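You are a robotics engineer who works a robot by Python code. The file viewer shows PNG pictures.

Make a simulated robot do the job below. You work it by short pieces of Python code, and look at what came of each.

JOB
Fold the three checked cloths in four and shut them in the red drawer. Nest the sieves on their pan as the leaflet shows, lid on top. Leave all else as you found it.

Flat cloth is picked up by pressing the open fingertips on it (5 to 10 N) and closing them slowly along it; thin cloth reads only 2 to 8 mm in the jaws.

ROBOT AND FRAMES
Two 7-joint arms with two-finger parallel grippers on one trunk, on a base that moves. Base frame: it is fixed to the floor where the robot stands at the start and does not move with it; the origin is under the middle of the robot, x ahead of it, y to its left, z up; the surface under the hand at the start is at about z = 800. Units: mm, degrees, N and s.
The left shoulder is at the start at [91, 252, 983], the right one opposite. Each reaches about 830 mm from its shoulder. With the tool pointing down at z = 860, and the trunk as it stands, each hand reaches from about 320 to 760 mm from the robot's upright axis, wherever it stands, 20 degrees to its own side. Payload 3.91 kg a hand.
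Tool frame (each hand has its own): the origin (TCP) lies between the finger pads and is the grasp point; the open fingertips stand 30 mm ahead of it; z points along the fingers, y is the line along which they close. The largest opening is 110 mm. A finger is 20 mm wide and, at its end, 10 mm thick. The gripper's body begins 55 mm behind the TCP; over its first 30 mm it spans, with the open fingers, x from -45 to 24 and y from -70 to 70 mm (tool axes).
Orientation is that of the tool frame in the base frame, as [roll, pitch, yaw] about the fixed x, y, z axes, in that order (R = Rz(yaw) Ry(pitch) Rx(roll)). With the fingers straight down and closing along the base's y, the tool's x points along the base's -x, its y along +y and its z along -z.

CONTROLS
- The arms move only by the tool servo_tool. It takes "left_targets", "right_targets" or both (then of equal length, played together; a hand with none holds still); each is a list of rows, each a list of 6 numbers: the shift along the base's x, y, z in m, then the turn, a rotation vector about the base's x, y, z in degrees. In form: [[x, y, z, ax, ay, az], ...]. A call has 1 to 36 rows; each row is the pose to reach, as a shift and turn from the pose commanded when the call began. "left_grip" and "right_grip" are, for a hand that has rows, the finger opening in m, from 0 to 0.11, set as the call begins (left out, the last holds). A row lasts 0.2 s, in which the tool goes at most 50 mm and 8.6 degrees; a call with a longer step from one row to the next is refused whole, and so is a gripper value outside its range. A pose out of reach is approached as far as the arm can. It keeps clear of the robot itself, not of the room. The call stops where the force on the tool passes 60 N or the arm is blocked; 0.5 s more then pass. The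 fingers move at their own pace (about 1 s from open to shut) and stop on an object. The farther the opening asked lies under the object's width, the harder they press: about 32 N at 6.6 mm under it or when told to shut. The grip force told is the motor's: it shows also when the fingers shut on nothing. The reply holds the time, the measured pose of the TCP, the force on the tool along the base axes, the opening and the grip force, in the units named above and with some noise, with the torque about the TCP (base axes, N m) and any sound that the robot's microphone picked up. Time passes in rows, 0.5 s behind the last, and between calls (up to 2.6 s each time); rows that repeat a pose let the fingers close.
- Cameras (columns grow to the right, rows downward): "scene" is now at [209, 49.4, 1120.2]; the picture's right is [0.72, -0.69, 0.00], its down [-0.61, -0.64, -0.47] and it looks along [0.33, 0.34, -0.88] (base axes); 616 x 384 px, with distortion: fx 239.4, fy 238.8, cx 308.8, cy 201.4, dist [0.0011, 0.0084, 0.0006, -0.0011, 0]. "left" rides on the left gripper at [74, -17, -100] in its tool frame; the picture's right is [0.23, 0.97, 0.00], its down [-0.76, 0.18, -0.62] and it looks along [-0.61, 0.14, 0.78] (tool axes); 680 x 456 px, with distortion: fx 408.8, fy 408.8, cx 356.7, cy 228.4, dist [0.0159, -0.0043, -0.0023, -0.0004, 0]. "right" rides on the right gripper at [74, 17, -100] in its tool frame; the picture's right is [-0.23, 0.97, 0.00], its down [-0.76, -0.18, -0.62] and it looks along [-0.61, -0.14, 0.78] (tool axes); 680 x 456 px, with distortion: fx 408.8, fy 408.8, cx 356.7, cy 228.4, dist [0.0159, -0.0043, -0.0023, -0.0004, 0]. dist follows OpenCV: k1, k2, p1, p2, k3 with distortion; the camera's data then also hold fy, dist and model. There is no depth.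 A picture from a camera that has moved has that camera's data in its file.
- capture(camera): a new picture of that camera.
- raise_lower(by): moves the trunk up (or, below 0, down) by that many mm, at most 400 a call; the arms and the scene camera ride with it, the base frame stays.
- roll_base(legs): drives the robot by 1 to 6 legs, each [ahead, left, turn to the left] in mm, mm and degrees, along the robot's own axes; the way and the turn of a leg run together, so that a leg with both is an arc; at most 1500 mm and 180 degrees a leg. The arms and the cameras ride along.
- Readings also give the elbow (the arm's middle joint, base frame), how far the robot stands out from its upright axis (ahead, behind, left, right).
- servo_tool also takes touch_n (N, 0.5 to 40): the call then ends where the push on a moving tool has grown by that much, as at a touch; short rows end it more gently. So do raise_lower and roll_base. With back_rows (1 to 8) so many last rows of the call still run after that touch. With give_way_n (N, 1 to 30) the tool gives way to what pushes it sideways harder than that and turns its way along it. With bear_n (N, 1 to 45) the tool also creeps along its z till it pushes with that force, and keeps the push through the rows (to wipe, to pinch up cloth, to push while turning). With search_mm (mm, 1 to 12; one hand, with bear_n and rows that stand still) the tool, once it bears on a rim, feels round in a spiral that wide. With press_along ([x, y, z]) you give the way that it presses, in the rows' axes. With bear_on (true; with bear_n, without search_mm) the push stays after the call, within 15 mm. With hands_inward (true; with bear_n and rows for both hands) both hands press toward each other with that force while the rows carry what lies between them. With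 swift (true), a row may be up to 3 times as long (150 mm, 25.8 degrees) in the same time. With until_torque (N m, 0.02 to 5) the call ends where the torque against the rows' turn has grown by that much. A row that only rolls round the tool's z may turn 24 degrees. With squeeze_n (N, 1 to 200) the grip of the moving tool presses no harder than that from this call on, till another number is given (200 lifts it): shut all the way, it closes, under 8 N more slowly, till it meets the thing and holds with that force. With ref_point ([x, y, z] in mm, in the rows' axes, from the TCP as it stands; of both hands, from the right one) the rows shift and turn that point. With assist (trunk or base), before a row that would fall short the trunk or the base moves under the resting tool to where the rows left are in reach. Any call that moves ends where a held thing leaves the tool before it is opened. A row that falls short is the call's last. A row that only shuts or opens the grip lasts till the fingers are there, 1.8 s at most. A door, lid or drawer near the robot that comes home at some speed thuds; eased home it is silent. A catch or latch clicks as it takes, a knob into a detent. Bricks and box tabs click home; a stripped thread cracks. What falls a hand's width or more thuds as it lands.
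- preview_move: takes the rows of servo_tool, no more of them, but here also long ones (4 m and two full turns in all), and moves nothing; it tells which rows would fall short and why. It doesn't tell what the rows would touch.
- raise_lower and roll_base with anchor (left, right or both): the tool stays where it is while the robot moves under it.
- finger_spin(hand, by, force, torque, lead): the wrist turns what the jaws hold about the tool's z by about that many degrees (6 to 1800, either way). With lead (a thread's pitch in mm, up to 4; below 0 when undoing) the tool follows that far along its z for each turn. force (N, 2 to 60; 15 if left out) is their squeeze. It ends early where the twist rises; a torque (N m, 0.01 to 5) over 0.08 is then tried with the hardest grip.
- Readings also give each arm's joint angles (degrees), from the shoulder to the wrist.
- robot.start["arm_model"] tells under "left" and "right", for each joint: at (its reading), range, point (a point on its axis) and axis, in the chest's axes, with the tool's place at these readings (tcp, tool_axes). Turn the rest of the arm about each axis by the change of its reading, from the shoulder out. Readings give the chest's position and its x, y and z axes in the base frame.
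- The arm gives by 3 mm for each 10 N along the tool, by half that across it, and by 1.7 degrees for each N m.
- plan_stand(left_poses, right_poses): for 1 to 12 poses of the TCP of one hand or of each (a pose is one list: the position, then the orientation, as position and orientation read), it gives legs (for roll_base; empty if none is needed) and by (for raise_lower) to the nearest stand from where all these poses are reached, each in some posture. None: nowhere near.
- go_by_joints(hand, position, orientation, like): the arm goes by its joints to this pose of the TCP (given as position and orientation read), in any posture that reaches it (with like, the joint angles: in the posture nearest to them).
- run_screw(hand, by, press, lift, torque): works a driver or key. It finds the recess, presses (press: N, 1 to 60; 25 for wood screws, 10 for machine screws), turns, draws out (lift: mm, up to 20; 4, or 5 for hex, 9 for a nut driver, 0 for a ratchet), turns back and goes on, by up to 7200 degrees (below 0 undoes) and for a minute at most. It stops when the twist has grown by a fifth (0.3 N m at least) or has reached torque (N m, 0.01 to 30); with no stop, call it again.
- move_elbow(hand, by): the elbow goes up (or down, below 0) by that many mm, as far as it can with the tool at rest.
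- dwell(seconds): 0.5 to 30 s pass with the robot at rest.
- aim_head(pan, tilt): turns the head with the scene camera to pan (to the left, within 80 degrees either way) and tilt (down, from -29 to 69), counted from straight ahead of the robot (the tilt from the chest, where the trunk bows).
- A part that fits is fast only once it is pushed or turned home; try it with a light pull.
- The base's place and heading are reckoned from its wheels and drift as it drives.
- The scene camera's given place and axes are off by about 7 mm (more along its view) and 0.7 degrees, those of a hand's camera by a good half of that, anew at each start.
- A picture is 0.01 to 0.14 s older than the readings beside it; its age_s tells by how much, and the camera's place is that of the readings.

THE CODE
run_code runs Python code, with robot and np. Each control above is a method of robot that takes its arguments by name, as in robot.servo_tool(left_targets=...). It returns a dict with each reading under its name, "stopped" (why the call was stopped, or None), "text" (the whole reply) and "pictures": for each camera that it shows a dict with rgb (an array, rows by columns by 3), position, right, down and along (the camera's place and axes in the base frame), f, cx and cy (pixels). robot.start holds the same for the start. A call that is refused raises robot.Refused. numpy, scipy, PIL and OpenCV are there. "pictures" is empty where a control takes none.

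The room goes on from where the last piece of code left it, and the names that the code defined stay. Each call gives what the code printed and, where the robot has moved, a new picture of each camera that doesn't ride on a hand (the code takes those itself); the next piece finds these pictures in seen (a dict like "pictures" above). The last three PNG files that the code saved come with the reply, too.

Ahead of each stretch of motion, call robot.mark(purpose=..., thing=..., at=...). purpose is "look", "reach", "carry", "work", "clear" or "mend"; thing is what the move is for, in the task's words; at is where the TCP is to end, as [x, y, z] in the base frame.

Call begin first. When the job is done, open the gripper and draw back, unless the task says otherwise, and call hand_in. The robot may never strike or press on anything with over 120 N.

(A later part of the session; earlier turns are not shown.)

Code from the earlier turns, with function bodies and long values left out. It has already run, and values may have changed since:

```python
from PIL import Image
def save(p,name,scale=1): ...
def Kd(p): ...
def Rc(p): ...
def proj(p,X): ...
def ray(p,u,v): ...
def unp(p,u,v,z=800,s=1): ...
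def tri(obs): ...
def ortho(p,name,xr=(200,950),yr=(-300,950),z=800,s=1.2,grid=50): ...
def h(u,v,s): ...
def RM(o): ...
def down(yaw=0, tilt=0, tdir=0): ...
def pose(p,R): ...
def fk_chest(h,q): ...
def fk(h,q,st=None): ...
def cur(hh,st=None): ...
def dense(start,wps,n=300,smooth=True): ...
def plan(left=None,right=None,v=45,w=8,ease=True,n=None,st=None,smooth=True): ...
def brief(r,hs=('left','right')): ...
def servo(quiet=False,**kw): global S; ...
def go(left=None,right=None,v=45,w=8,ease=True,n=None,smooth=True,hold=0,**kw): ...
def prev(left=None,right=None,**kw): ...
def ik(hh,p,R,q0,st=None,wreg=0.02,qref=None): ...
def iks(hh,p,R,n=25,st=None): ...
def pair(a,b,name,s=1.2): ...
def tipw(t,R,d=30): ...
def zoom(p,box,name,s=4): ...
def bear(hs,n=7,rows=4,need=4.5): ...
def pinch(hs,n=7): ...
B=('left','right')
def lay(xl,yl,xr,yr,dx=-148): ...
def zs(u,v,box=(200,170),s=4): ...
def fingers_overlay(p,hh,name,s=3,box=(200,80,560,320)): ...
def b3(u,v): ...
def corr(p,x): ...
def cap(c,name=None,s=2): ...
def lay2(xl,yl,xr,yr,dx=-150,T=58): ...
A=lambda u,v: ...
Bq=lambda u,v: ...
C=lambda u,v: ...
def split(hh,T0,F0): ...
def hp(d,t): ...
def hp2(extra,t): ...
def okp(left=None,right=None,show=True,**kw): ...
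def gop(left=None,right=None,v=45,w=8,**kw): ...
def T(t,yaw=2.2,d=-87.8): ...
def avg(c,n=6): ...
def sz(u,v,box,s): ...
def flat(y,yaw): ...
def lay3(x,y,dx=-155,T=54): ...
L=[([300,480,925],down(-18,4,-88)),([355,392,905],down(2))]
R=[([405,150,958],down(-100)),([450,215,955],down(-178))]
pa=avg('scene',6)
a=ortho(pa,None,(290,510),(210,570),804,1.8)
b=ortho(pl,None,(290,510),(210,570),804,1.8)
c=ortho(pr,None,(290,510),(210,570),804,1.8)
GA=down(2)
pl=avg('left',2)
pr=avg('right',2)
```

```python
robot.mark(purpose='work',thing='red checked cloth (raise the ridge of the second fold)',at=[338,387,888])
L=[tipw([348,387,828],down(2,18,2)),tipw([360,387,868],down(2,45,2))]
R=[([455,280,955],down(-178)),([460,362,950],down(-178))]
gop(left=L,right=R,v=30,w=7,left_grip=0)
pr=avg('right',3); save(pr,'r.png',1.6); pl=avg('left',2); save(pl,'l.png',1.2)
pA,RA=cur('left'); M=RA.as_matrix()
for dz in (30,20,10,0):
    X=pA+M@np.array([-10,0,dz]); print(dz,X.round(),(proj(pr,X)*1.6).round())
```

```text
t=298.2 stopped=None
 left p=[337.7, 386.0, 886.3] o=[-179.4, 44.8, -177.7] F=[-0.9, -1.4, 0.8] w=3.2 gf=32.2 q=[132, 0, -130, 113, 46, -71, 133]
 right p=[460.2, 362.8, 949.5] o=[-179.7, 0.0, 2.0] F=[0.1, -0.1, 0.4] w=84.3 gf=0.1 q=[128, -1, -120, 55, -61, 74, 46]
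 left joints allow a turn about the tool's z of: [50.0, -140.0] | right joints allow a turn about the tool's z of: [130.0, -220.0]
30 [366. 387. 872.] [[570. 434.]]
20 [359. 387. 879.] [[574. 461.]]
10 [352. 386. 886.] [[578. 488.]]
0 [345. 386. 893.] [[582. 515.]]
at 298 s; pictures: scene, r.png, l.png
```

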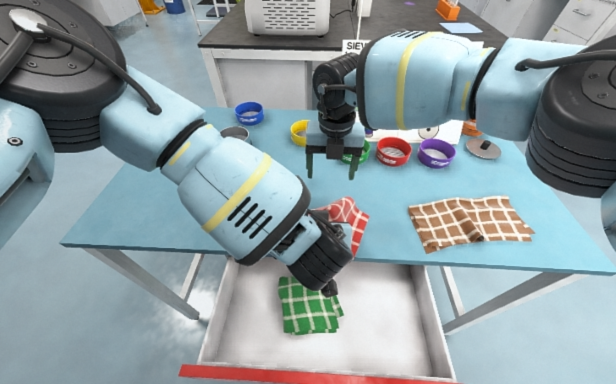

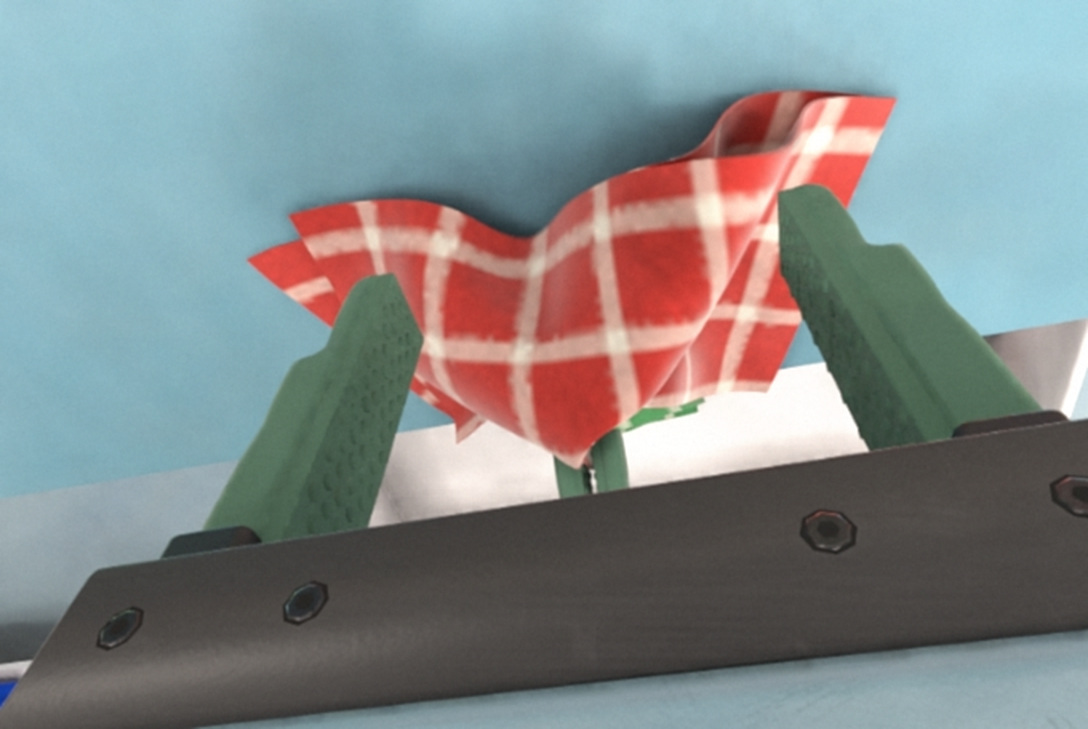

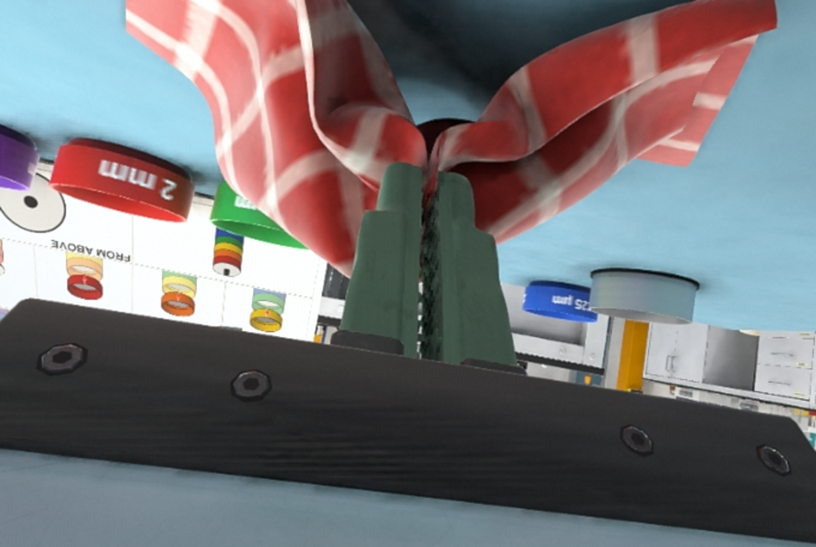

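```python
from scipy.optimize import minimize
def sft(p,obs,s=1.6,anch=None,zmin=801,rad=75):
    # obs: {(a,b) cloth coords mm: (u,v)}; max-depth shape from template
    K=list(obs); W=np.array([ray(p,*h(*obs[k],s)) for k in K]); o=np.array(p['position']); T=np.array(K,float)
    E=[(i,j,np.linalg.norm(T[i]-T[j])) for i in range(len(K)) for j in range(i) if np.linalg.norm(T[i]-T[j])<rad]
    I,J,D=map(np.array,zip(*E))
    def con(d):
        X=o+W*d[:,None]; c=[D+.7-np.linalg.norm(X[I]-X[J],axis=1),X[:,2]-zmin]
        if anch: c.append(np.linalg.norm(T-anch[0],axis=1)+2-np.linalg.norm(X-anch[1],axis=1))
        return np.concatenate(c)
    r=minimize(lambda d:-d.sum()/100,np.full(len(K),150.),constraints={'type':'ineq','fun':con},method='SLSQP',options={'maxiter':500})
    return {k:(o+w*d).round().astype(int).tolist() for k,w,d in zip(K,W,r.x)}
c=lambda i:(i-4)*41.5
obs={(0,c(1)):(365,203),(14,c(1)):(373,238),(0,c(2)):(449,208),(14,c(2)):(443,243),(55,c(2)):(432,345),(0,c(3)):(541,237),(14,c(3)):(535,268),(55,c(3)):(522,353),(94,c(3)):(530,440),
(0,c(4)):(600,184),(14,c(4)):(603,224),(55,c(4)):(616,342),(94,c(4)):(630,415),(0,c(5)):(702,160),(14,c(5)):(708,212),(55,c(5)):(712,305),(0,c(1)-32):(290,215)}
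for k,v in sft(pr,obs).items(): print(k,v)
zoom(pr,(150,40,570,310),'r.png',3); pa=avg('scene',8); zoom(pa,(290,180,390,270),'s.png',9)
```

```text
(0, -124.5) [440, 456, 801]
(14, -124.5) [425, 458, 803]
(0, -83.0) [433, 423, 804]
(14, -83.0) [421, 428, 810]
(55, -83.0) [389, 440, 833]
(0, -41.5) [419, 388, 816]
(14, -41.5) [413, 391, 828]
(55, -41.5) [389, 401, 849]
(94, -41.5) [356, 405, 862]
(0, 0.0) [445, 361, 836]
(14, 0.0) [434, 362, 843]
(55, 0.0) [397, 364, 861]
(94, 0.0) [358, 364, 857]
(0, 41.5) [457, 330, 862]
(14, 41.5) [444, 330, 868]
(55, 41.5) [404, 330, 858]
(0, -156.5) [440, 488, 801]
at 298 s; pictures: r.png, s.png
```

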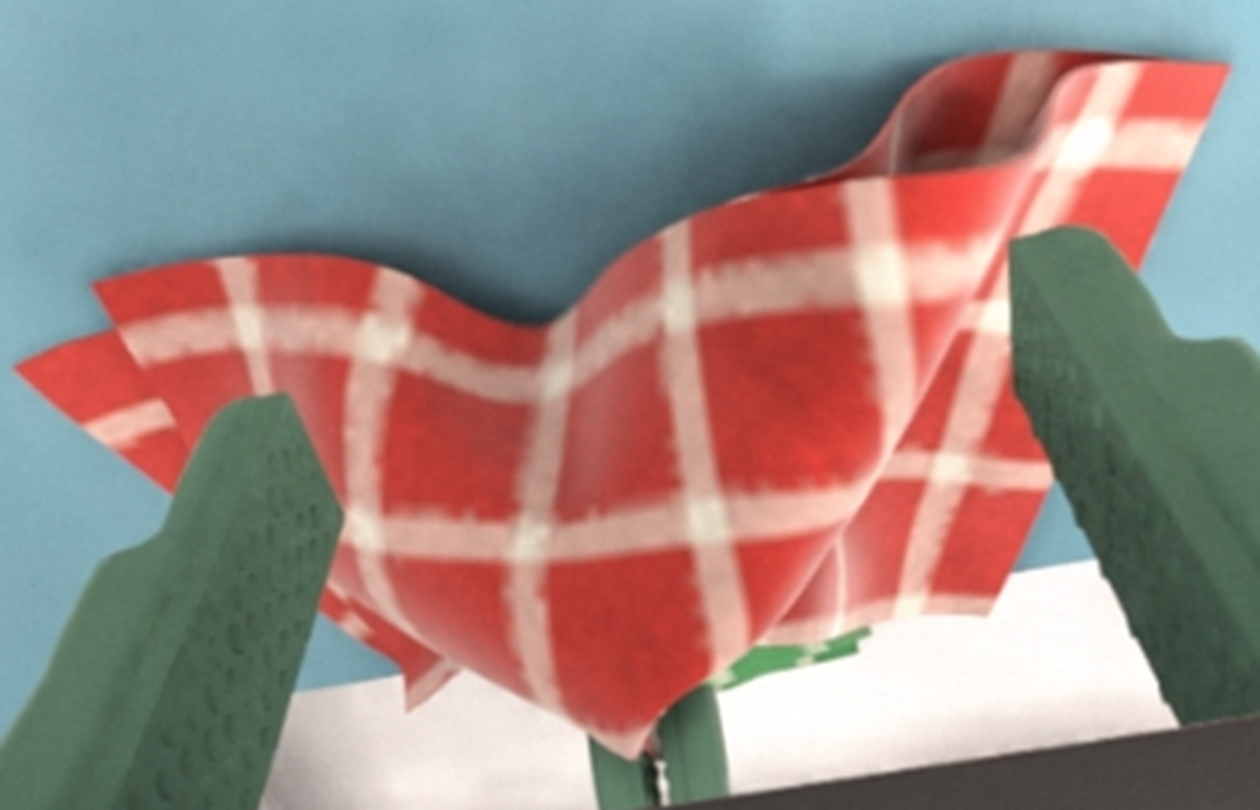

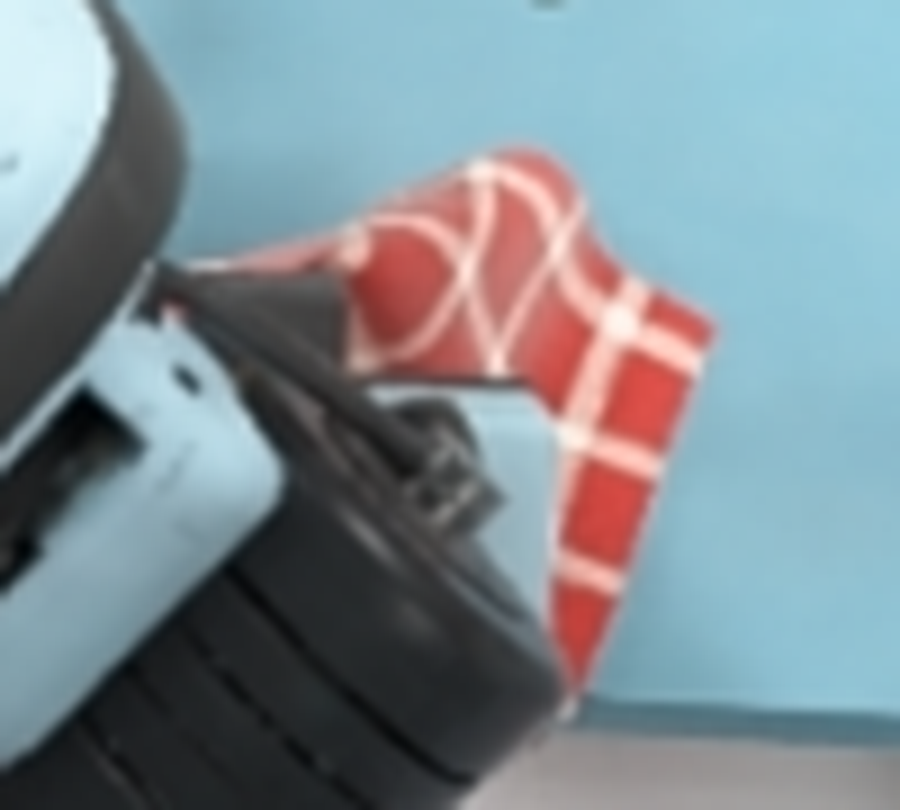

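```python
robot.mark(purpose='mend',thing='red checked cloth (steer the ridge to the middle)',at=[336,394,893])
gop(left=[tipw([348,397,868],down(20,24,20))],v=20,w=6)
pr=avg('right',3); zoom(pr,(150,20,570,320),'r.png',3); pl=avg('left',2); save(pl,'l.png',1.2)
```

```text
t=300.0 stopped=None
 left p=[337.2, 393.0, 894.8] o=[179.5, 23.8, -160.2] F=[-0.2, -0.9, 0.3] w=3.2 gf=31.8 q=[130, 5, -121, 103, 76, -70, 121]
 left joints allow a turn about the tool's z of: [290.0, -50.0]
at 300 s; pictures: scene, r.png, l.png
```

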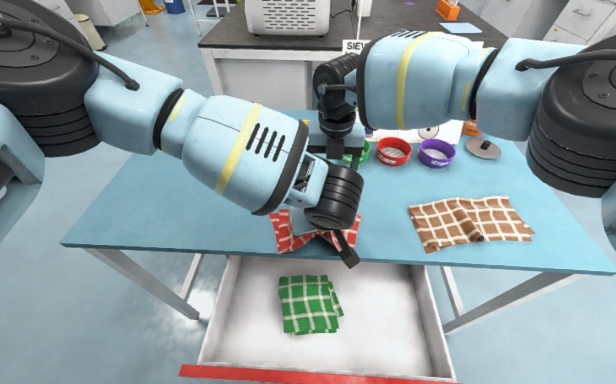

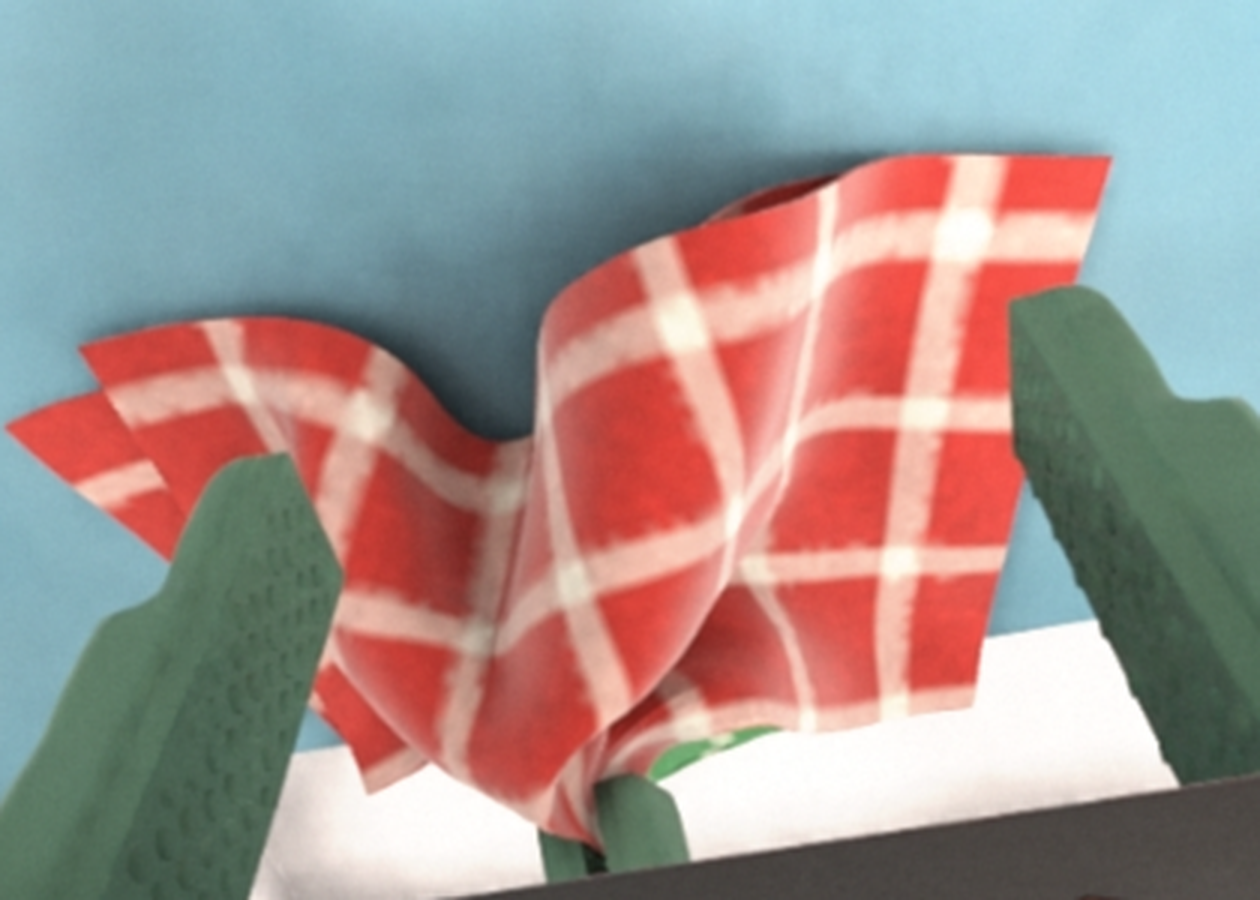

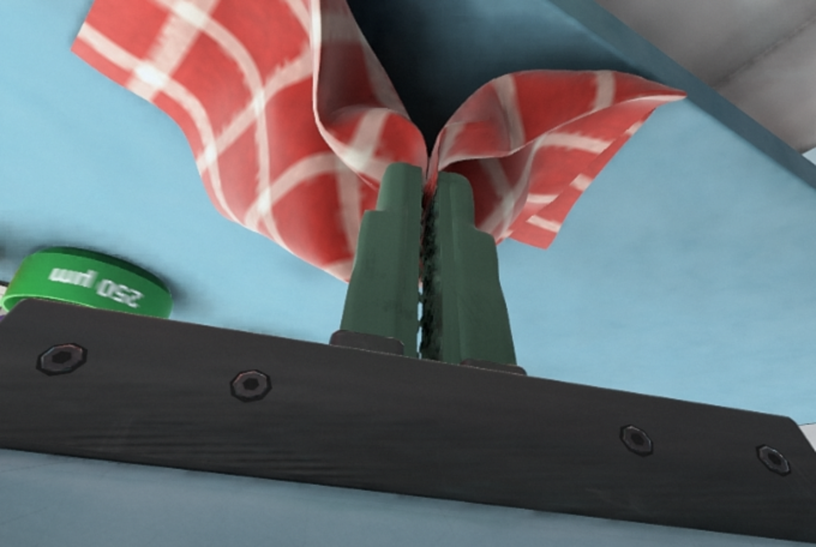

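```python
robot.mark(purpose='mend',thing='red checked cloth (restore one ridge)',at=[338,386,838])
gop(left=[tipw([340,388,835],down(6,10,6)),tipw([338,386,807],down(2,2,2))],v=20,w=6)
pr=avg('right',3); zoom(pr,(100,0,600,320),'r.png',2.5); pl=avg('left',2); save(pl,'l.png',1.2)
```

```text
t=301.7 stopped=None
 left p=[337.2, 385.4, 839.7] o=[-179.6, 2.1, -177.8] F=[0.7, -0.5, 6.1] w=3.2 gf=32.2 q=[120, 8, -117, 89, 93, -63, 82]
 left joints allow a turn about the tool's z of: [250.0, -90.0]
at 302 s; pictures: scene, r.png, l.png
```

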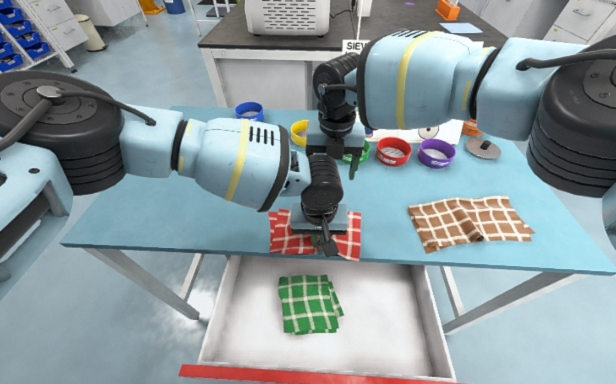

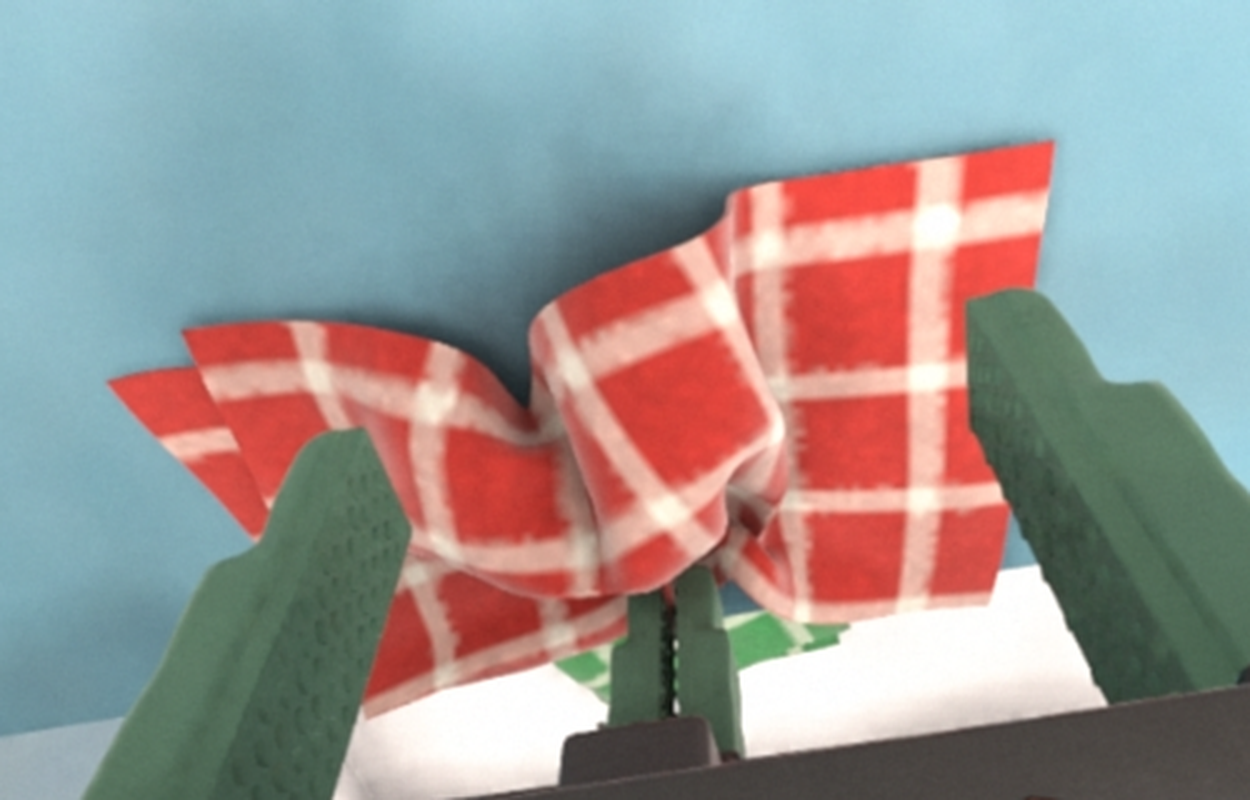

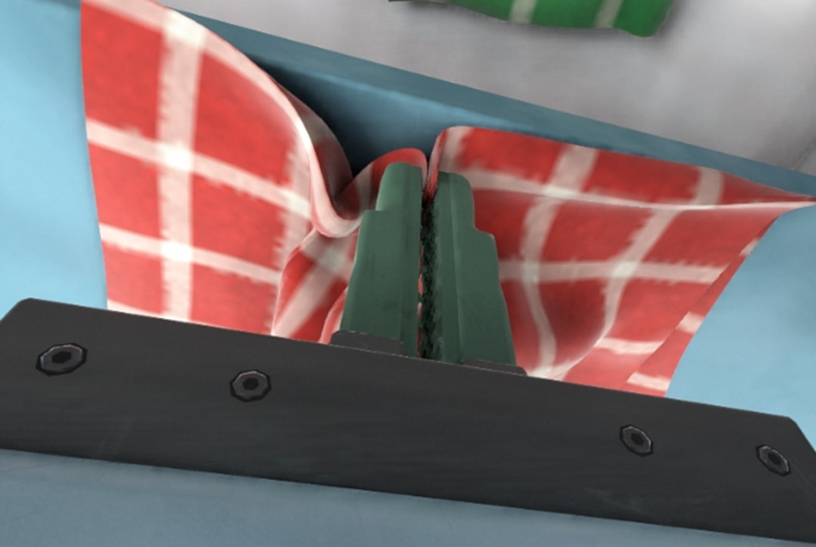

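```python
pa=avg('scene',6)
a=ortho(pa,None,(290,510),(230,550),803,1.9); b=ortho(pl,None,(290,510),(230,550),803,1.9); c=ortho(pr,None,(290,510),(230,550),803,1.9)
Image.fromarray(np.hstack([b,a,c])).save('o.png')
```

```text
at 302 s; pictures: o.png
```

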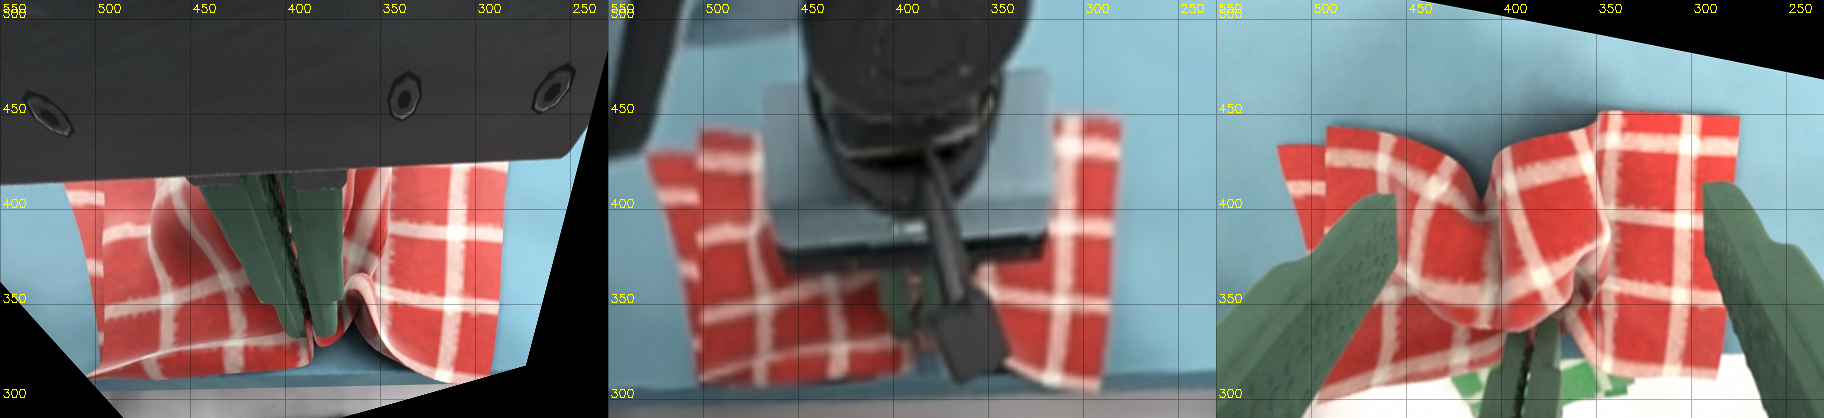

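```python
robot.mark(purpose='mend',thing='red checked cloth (draw the rucks out)',at=[392,235,828])
GB=down(-178,28,90)
gop(left=[tipw([338,386,814],down(2,26,2))],right=[([420,290,900],down(-178,20,90)),tipw([380,298,830],GB),tipw([378,298,812],GB)],right_grip=.012,v=35,quiet=True)
r=servo(right_targets=[[0,0,-.004*i,0,0,0] for i in range(1,5)],touch_n=3.5)
if r['stopped']:
    rows=[[.014*t,-.045*t,0,0,0,0] for t in (.15,.4,.65,.88,1)]; rl=[[.014*t,-.018*t,0,0,0,0] for t in (.15,.4,.65,.88,1)]
    servo(left_targets=rl,right_targets=rows)
pr=avg('right',3); save(pr,'r.png',1.5); pl=avg('left',2); save(pl,'l.png',1.2)
```

```text
t=305.2 stopped=stopped in row 3 (right hand): the force on the tool changed by as much as was asked; the commanded pose now lies on the row's line, as far along as the tool got
 right p=[378.4, 284.9, 835.6] o=[-152.2, -1.0, 1.6] F=[0.9, -0.1, 2.2] w=11.6 gf=0.1 q=[118, 30, -120, 91, -66, 39, 43]
 right joints allow a turn about the tool's z of: [160.0, -220.0] | stopped in row 3 (right hand): the force on the tool changed by as much as was asked; the commanded pose now lies on the row's line, as far along as the tool got
t=306.7 stopped=None
 left p=[337.4, 368.6, 840.0] o=[179.8, 26.0, -178.2] F=[-0.7, -0.6, 1.9] w=3.2 gf=31.8 q=[124, 3, -124, 101, 63, -62, 112]
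 right p=[392.4, 240.2, 835.7] o=[-152.1, -1.0, 1.6] F=[0.3, 0.1, 2.0] w=11.6 gf=0.2 q=[116, 36, -118, 88, -63, 43, 35]
 left joints allow a turn about the tool's z of: [130.0, -130.0] | right joints allow a turn about the tool's z of: [160.0, -210.0]
at 307 s; pictures: scene, r.png, l.png
```

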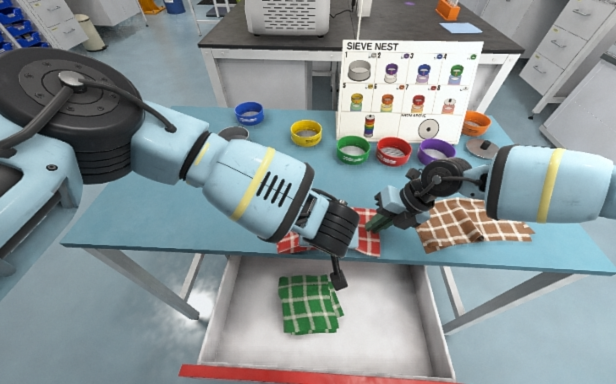

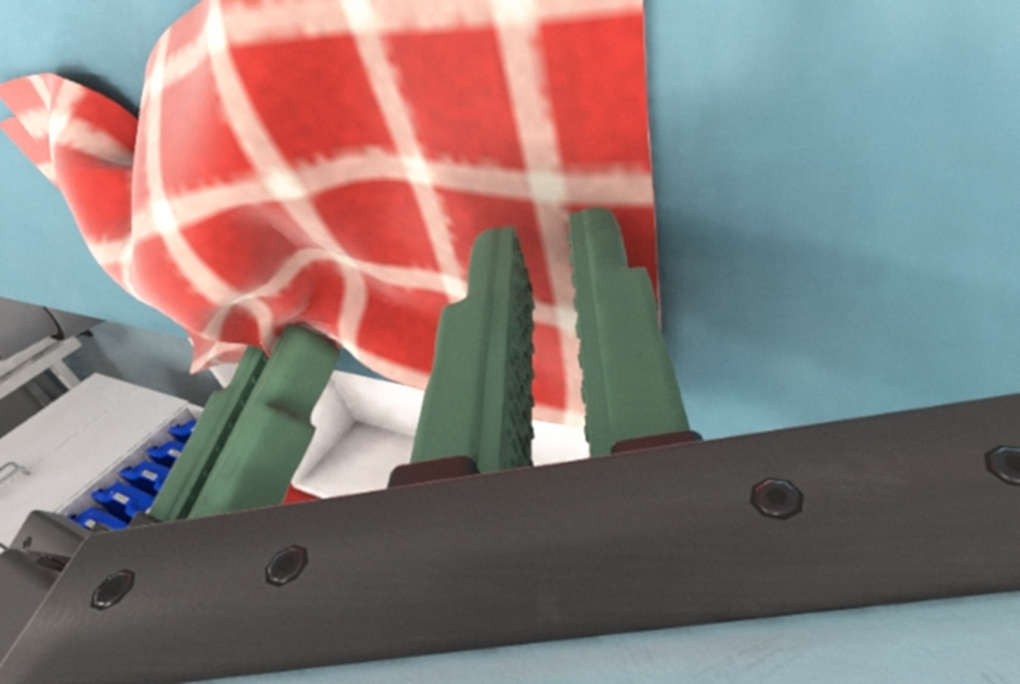

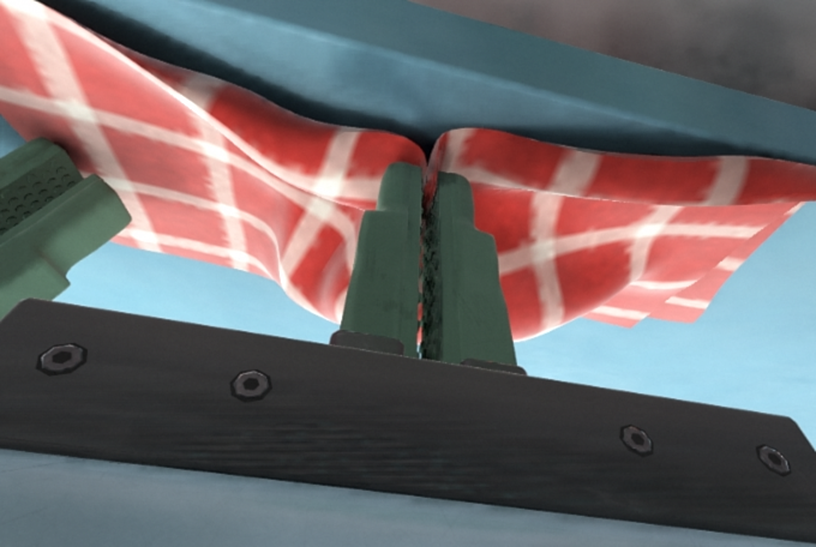

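```python
robot.mark(purpose='reach',thing='red checked cloth (grip the ridge)',at=[455,345,935])
gop(right=[([400,245,880],down(-178,20,90)),([455,345,935],down(-178))],right_grip=.084,v=40,quiet=True)
pr=avg('right',3); save(pr,'r.png',1.6)
pa=avg('scene',6); zoom(pa,(260,180,400,280),'s.png',7)
```

```text
at 311 s; pictures: scene, r.png, s.png
```

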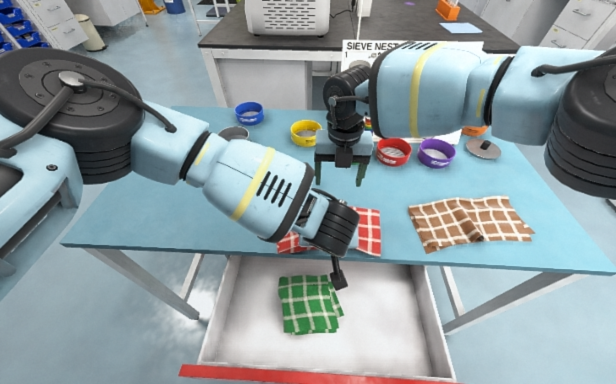

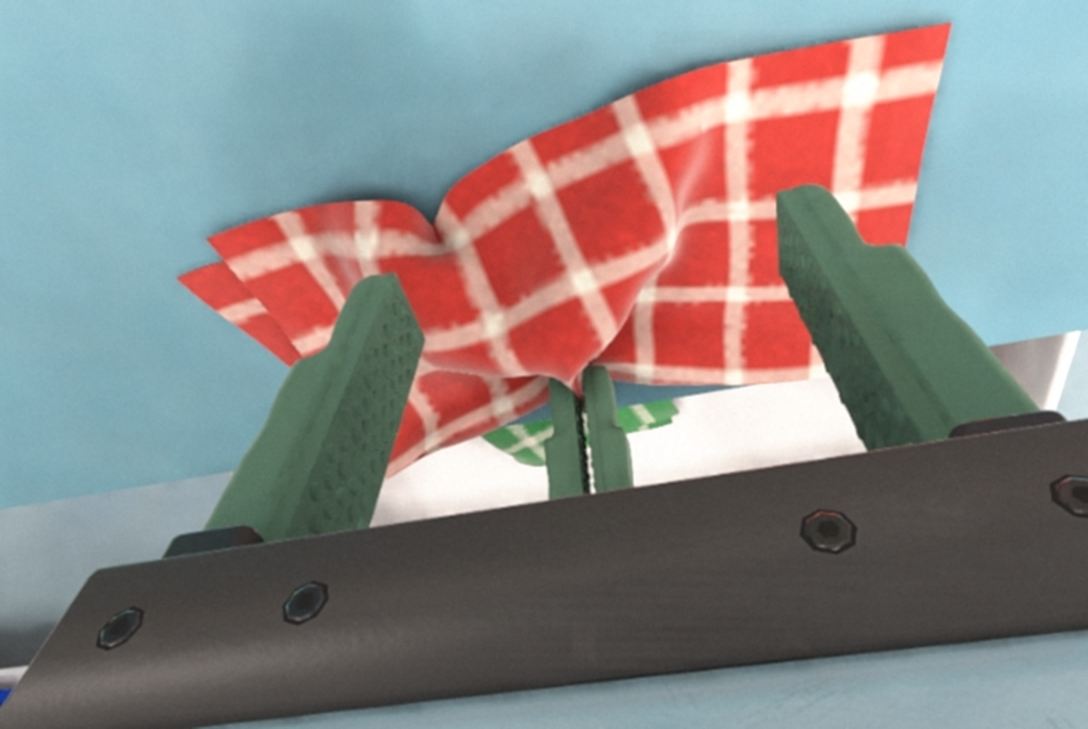

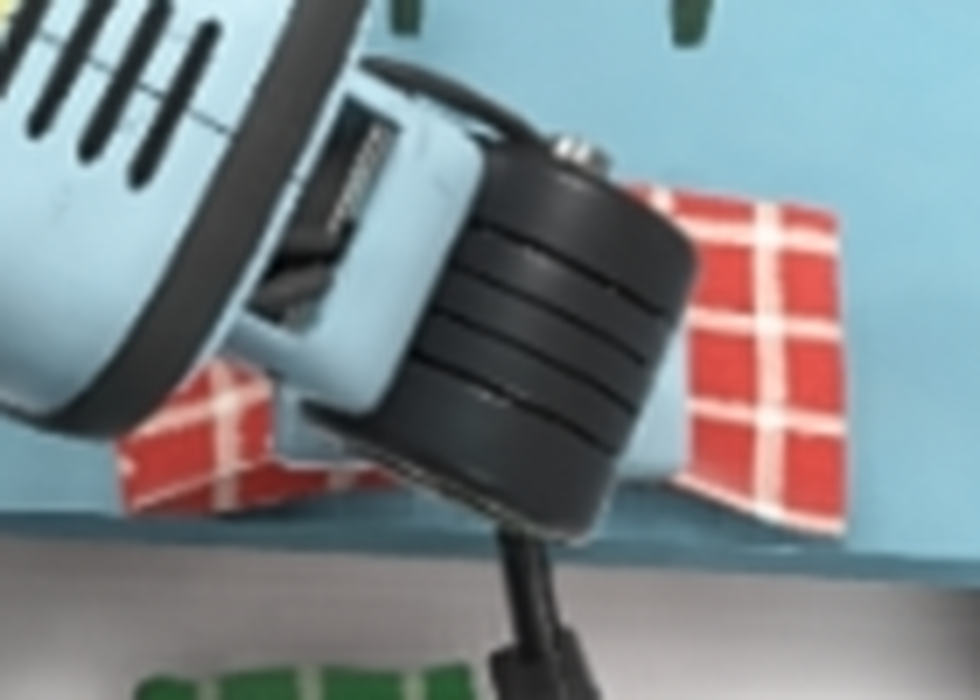

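```python
robot.mark(purpose='mend',thing='red checked cloth (smooth it out)',at=[385,545,832])
ortho(pr,'o.png',(290,510),(220,550),803,2.5)
pA,RA=cur('left'); zt=RA.as_matrix()[:,2]
go(left=[(pA-3*zt,RA),(pA-45*zt,RA)],n=4,left_grip=.024,quiet=True)
GL=down(2,8,-90); GR=down(-178,8,90)
gop(left=[tipw([350,440,865],down(2,14,-30)),tipw([368,480,835],GL),tipw([368,482,810],GL)],right=[([420,275,905],GR),tipw([392,256,835],GR),tipw([390,256,810],GR)],left_grip=.006,right_grip=.006,v=38,quiet=True)
bear(B,4,rows=3,need=2.5)
pl=cap('left'); pr=cap('right'); pair(pl,pr,'b.png'); pa=avg('scene',4); ortho(pa,'s.png',(290,510),(220,570),803,2.5)
```

```text
bear [0.2, 0.6] [835.7, 835.5]
bear [0.8, 1.4] [831.8, 833.1]
bear [3.9, 2.6] [831.3, 832.8]
at 317 s; pictures: scene, o.png, b.png, s.png
```

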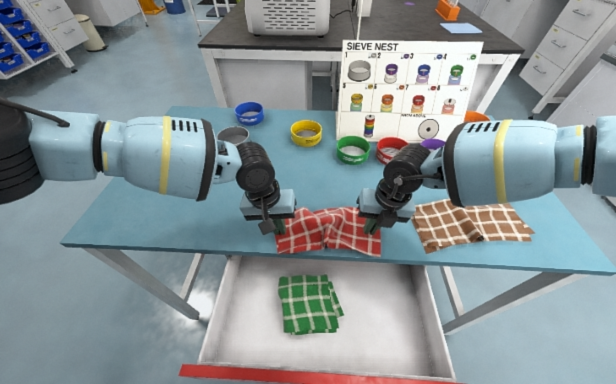

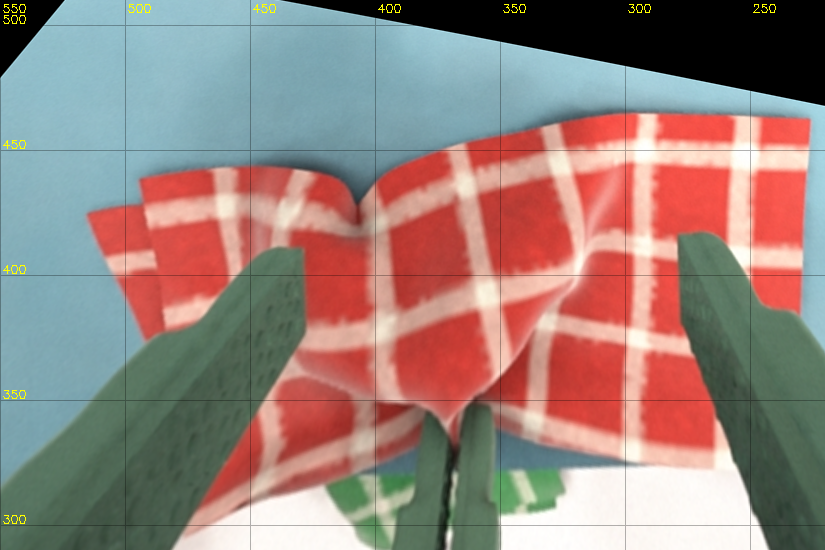

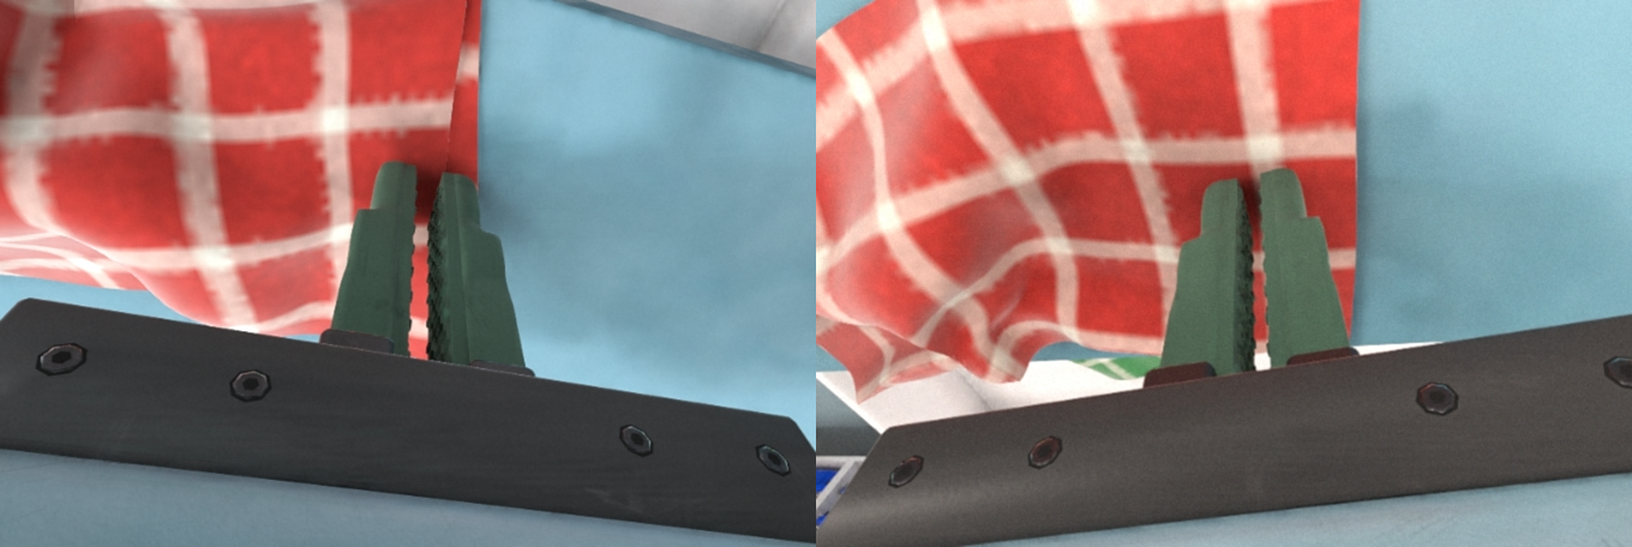

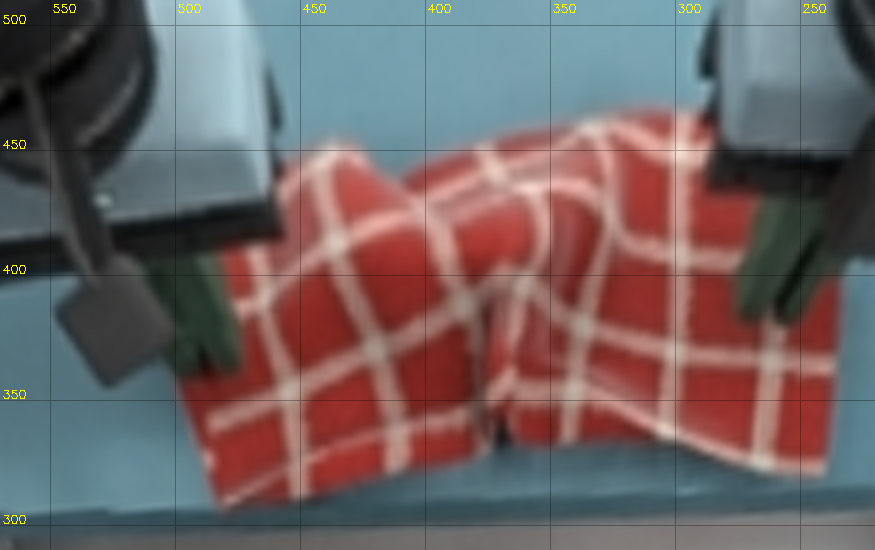

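```python
pL,RL=cur('left'); pR,RR=cur('right')
go(left=[(np.r_[pL[0]+22,pL[1]+41,pL[2]+.5],down(-6,-3,-90))],right=[(pR+np.array([0,-1,0]),RR)],n=6,bear_n=4)
pa=avg('scene',4); ortho(pa,'s.png',(290,510),(220,570),803,2.5); pl=cap('left'); pr=cap('right'); pair(pl,pr,'b.png')
```

```text
t=318.5 stopped=None
 left p=[390.2, 526.1, 831.4] o=[177.1, -0.5, 174.0] F=[-0.3, -0.1, 3.1] w=5.1 gf=0.1 q=[120, 23, -121, 86, 96, -64, 54]
 right p=[389.4, 252.1, 832.8] o=[-172.1, -0.6, 2.2] F=[0.5, 0.7, 3.6] w=5.1 gf=0.1 q=[124, 23, -128, 88, -74, 50, 54]
 left joints allow a turn about the tool's z of: [220.0, -120.0] | right joints allow a turn about the tool's z of: [130.0, -220.0]
at 319 s; pictures: scene, s.png, b.png
```

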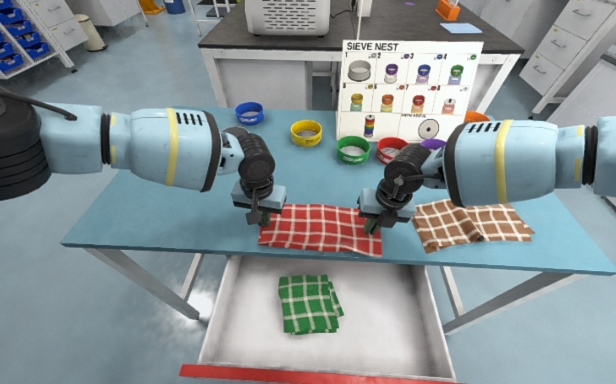

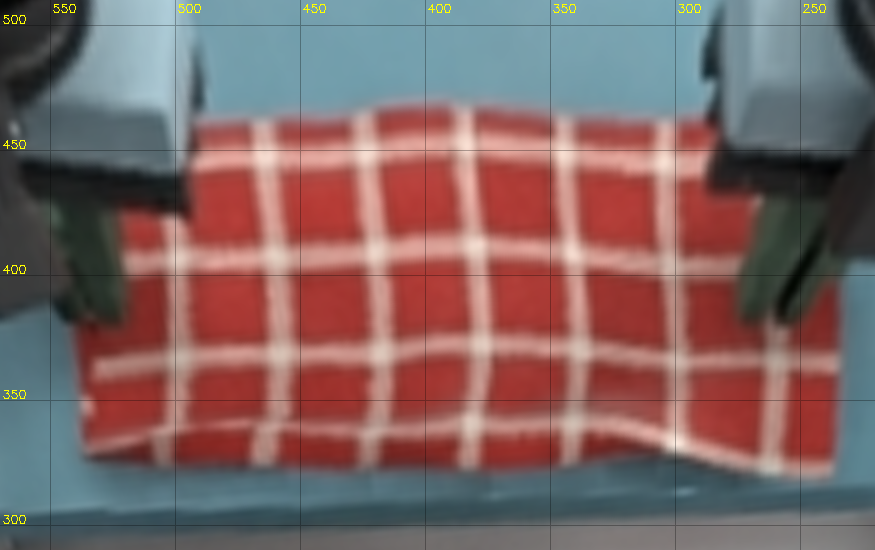

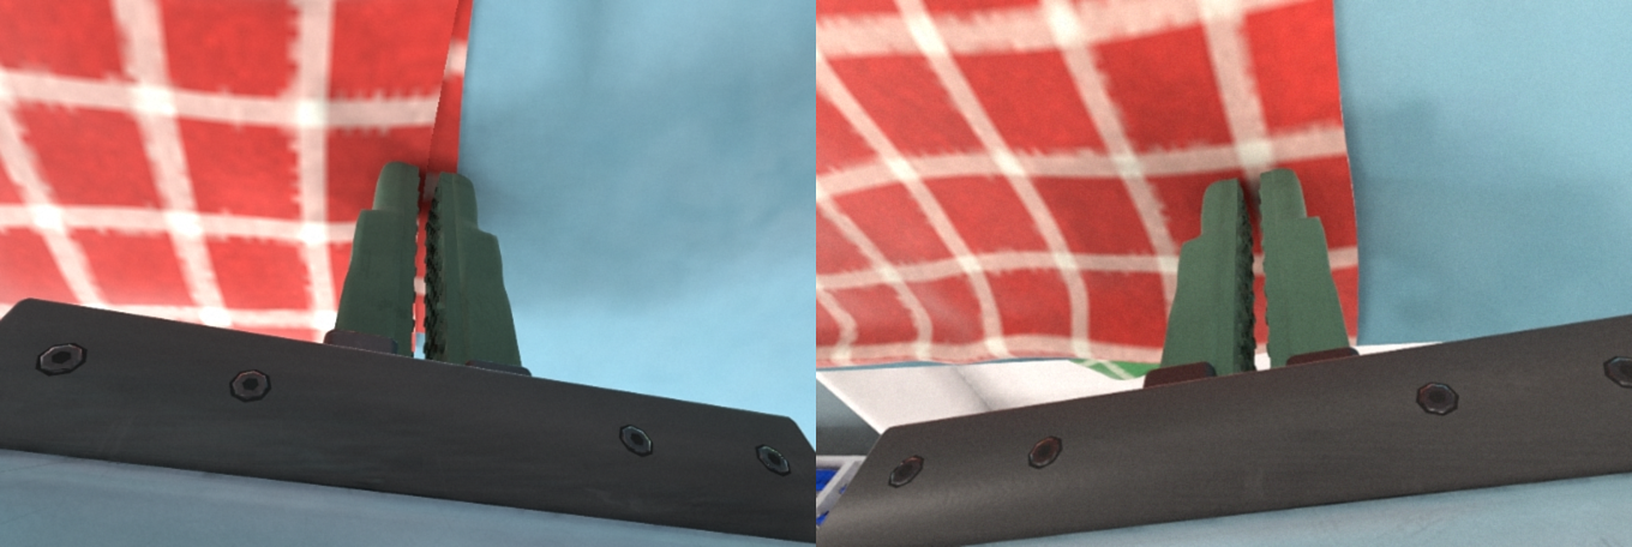

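```python
print(pa['position'])
Ltest=[([400,385,965],down(2)),tipw([260,250,935],T(0)),tipw([205,90,900],T(12)),tipw([200,40,850],T(18)),tipw([200,100,785],T(27)),tipw([200,175,745],T(38)),tipw([202,250,703],T(45))]
Rtest=[([420,200,950],down(-178)),([440,0,960],down(-178)),([440,-50,960],down(-178)),([440,-50,960],down(-178)),([440,-50,960],down(-178)),([440,-50,960],down(-178)),([440,-50,960],down(-178))]
prev(left=Ltest,right=Rtest,v=50)
```

```text
[  42.6  384.  1316.8]
20 rows: left hand would fall short: row 11, 12, 13, 14, 15 (row 11: the arm would meet the robot's body; short by 25.0 mm and 2.0 degrees; another posture of the arm reaches the last pose; with assist the robot looks for a place from which the rows are in reach)
at 319 s; pictures: scene
```

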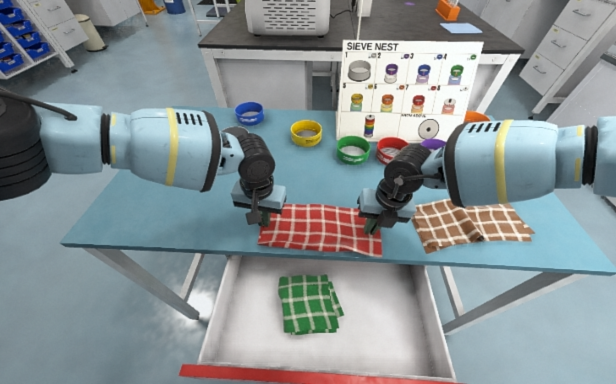

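```python
robot.mark(purpose='reach',thing='red checked cloth (second fold)',at=[336,385,831])
GA=down(1)
L=[([388,522,865],down(-3)),([350,420,880],GA),([336,385,868],GA)]
R=[([392,250,868],down(-178,6,90)),([450,245,920],down(-200)),([500,245,940],down(-222))]
go(left=[([390,526,848],down(-5))],right=[([390,252,849],down(-178,8,90))],n=1,quiet=True)
gop(left=L,right=R,left_grip=.104,right_grip=.084,v=40,quiet=True)
pl=avg('left',2); ortho(pl,'o.png',(290,490),(230,550),804,3); pr=cap('right','r.png',1.3)
```

```text
at 321 s; pictures: scene, o.png, r.png
```

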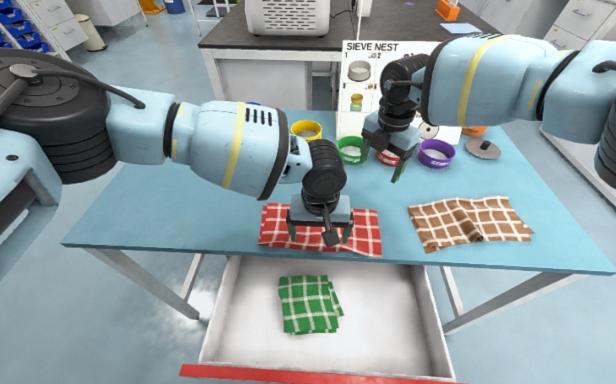

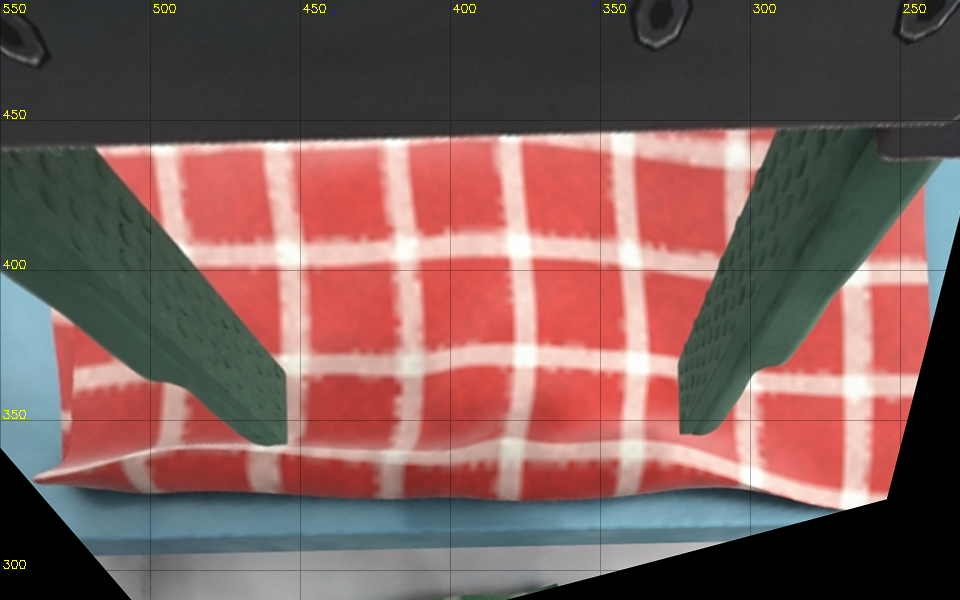

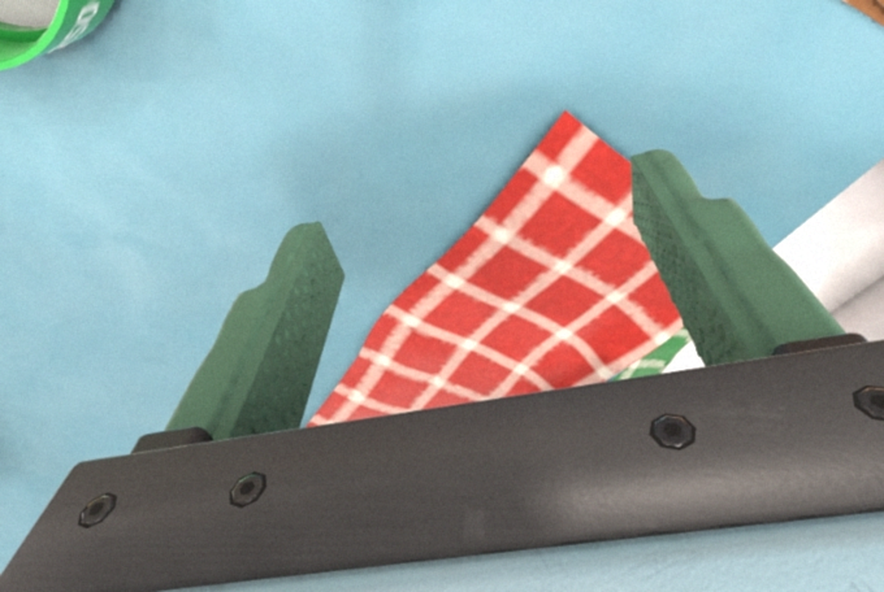

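```python
gop(left=[([336,385,835],GA)],v=25,quiet=True)
if bear(['left'],7): pinch(['left'])
pl=avg('left',2); pr=avg('right',2); pair(pl,pr,'b.png'); pa=avg('scene',6); zoom(pa,(250,170,400,280),'s.png',7)
```

```text
bear [8.9] [830.1]
t=325.7 stopped=None
 left p=[336.6, 384.1, 830.1] o=[179.8, -0.3, -179.1] F=[-0.3, 0.0, 6.3] w=4.1 gf=9.7 q=[118, 7, -118, 86, 95, -63, 78]
 left joints allow a turn about the tool's z of: [250.0, -90.0]
at 326 s; pictures: scene, b.png, s.png
```

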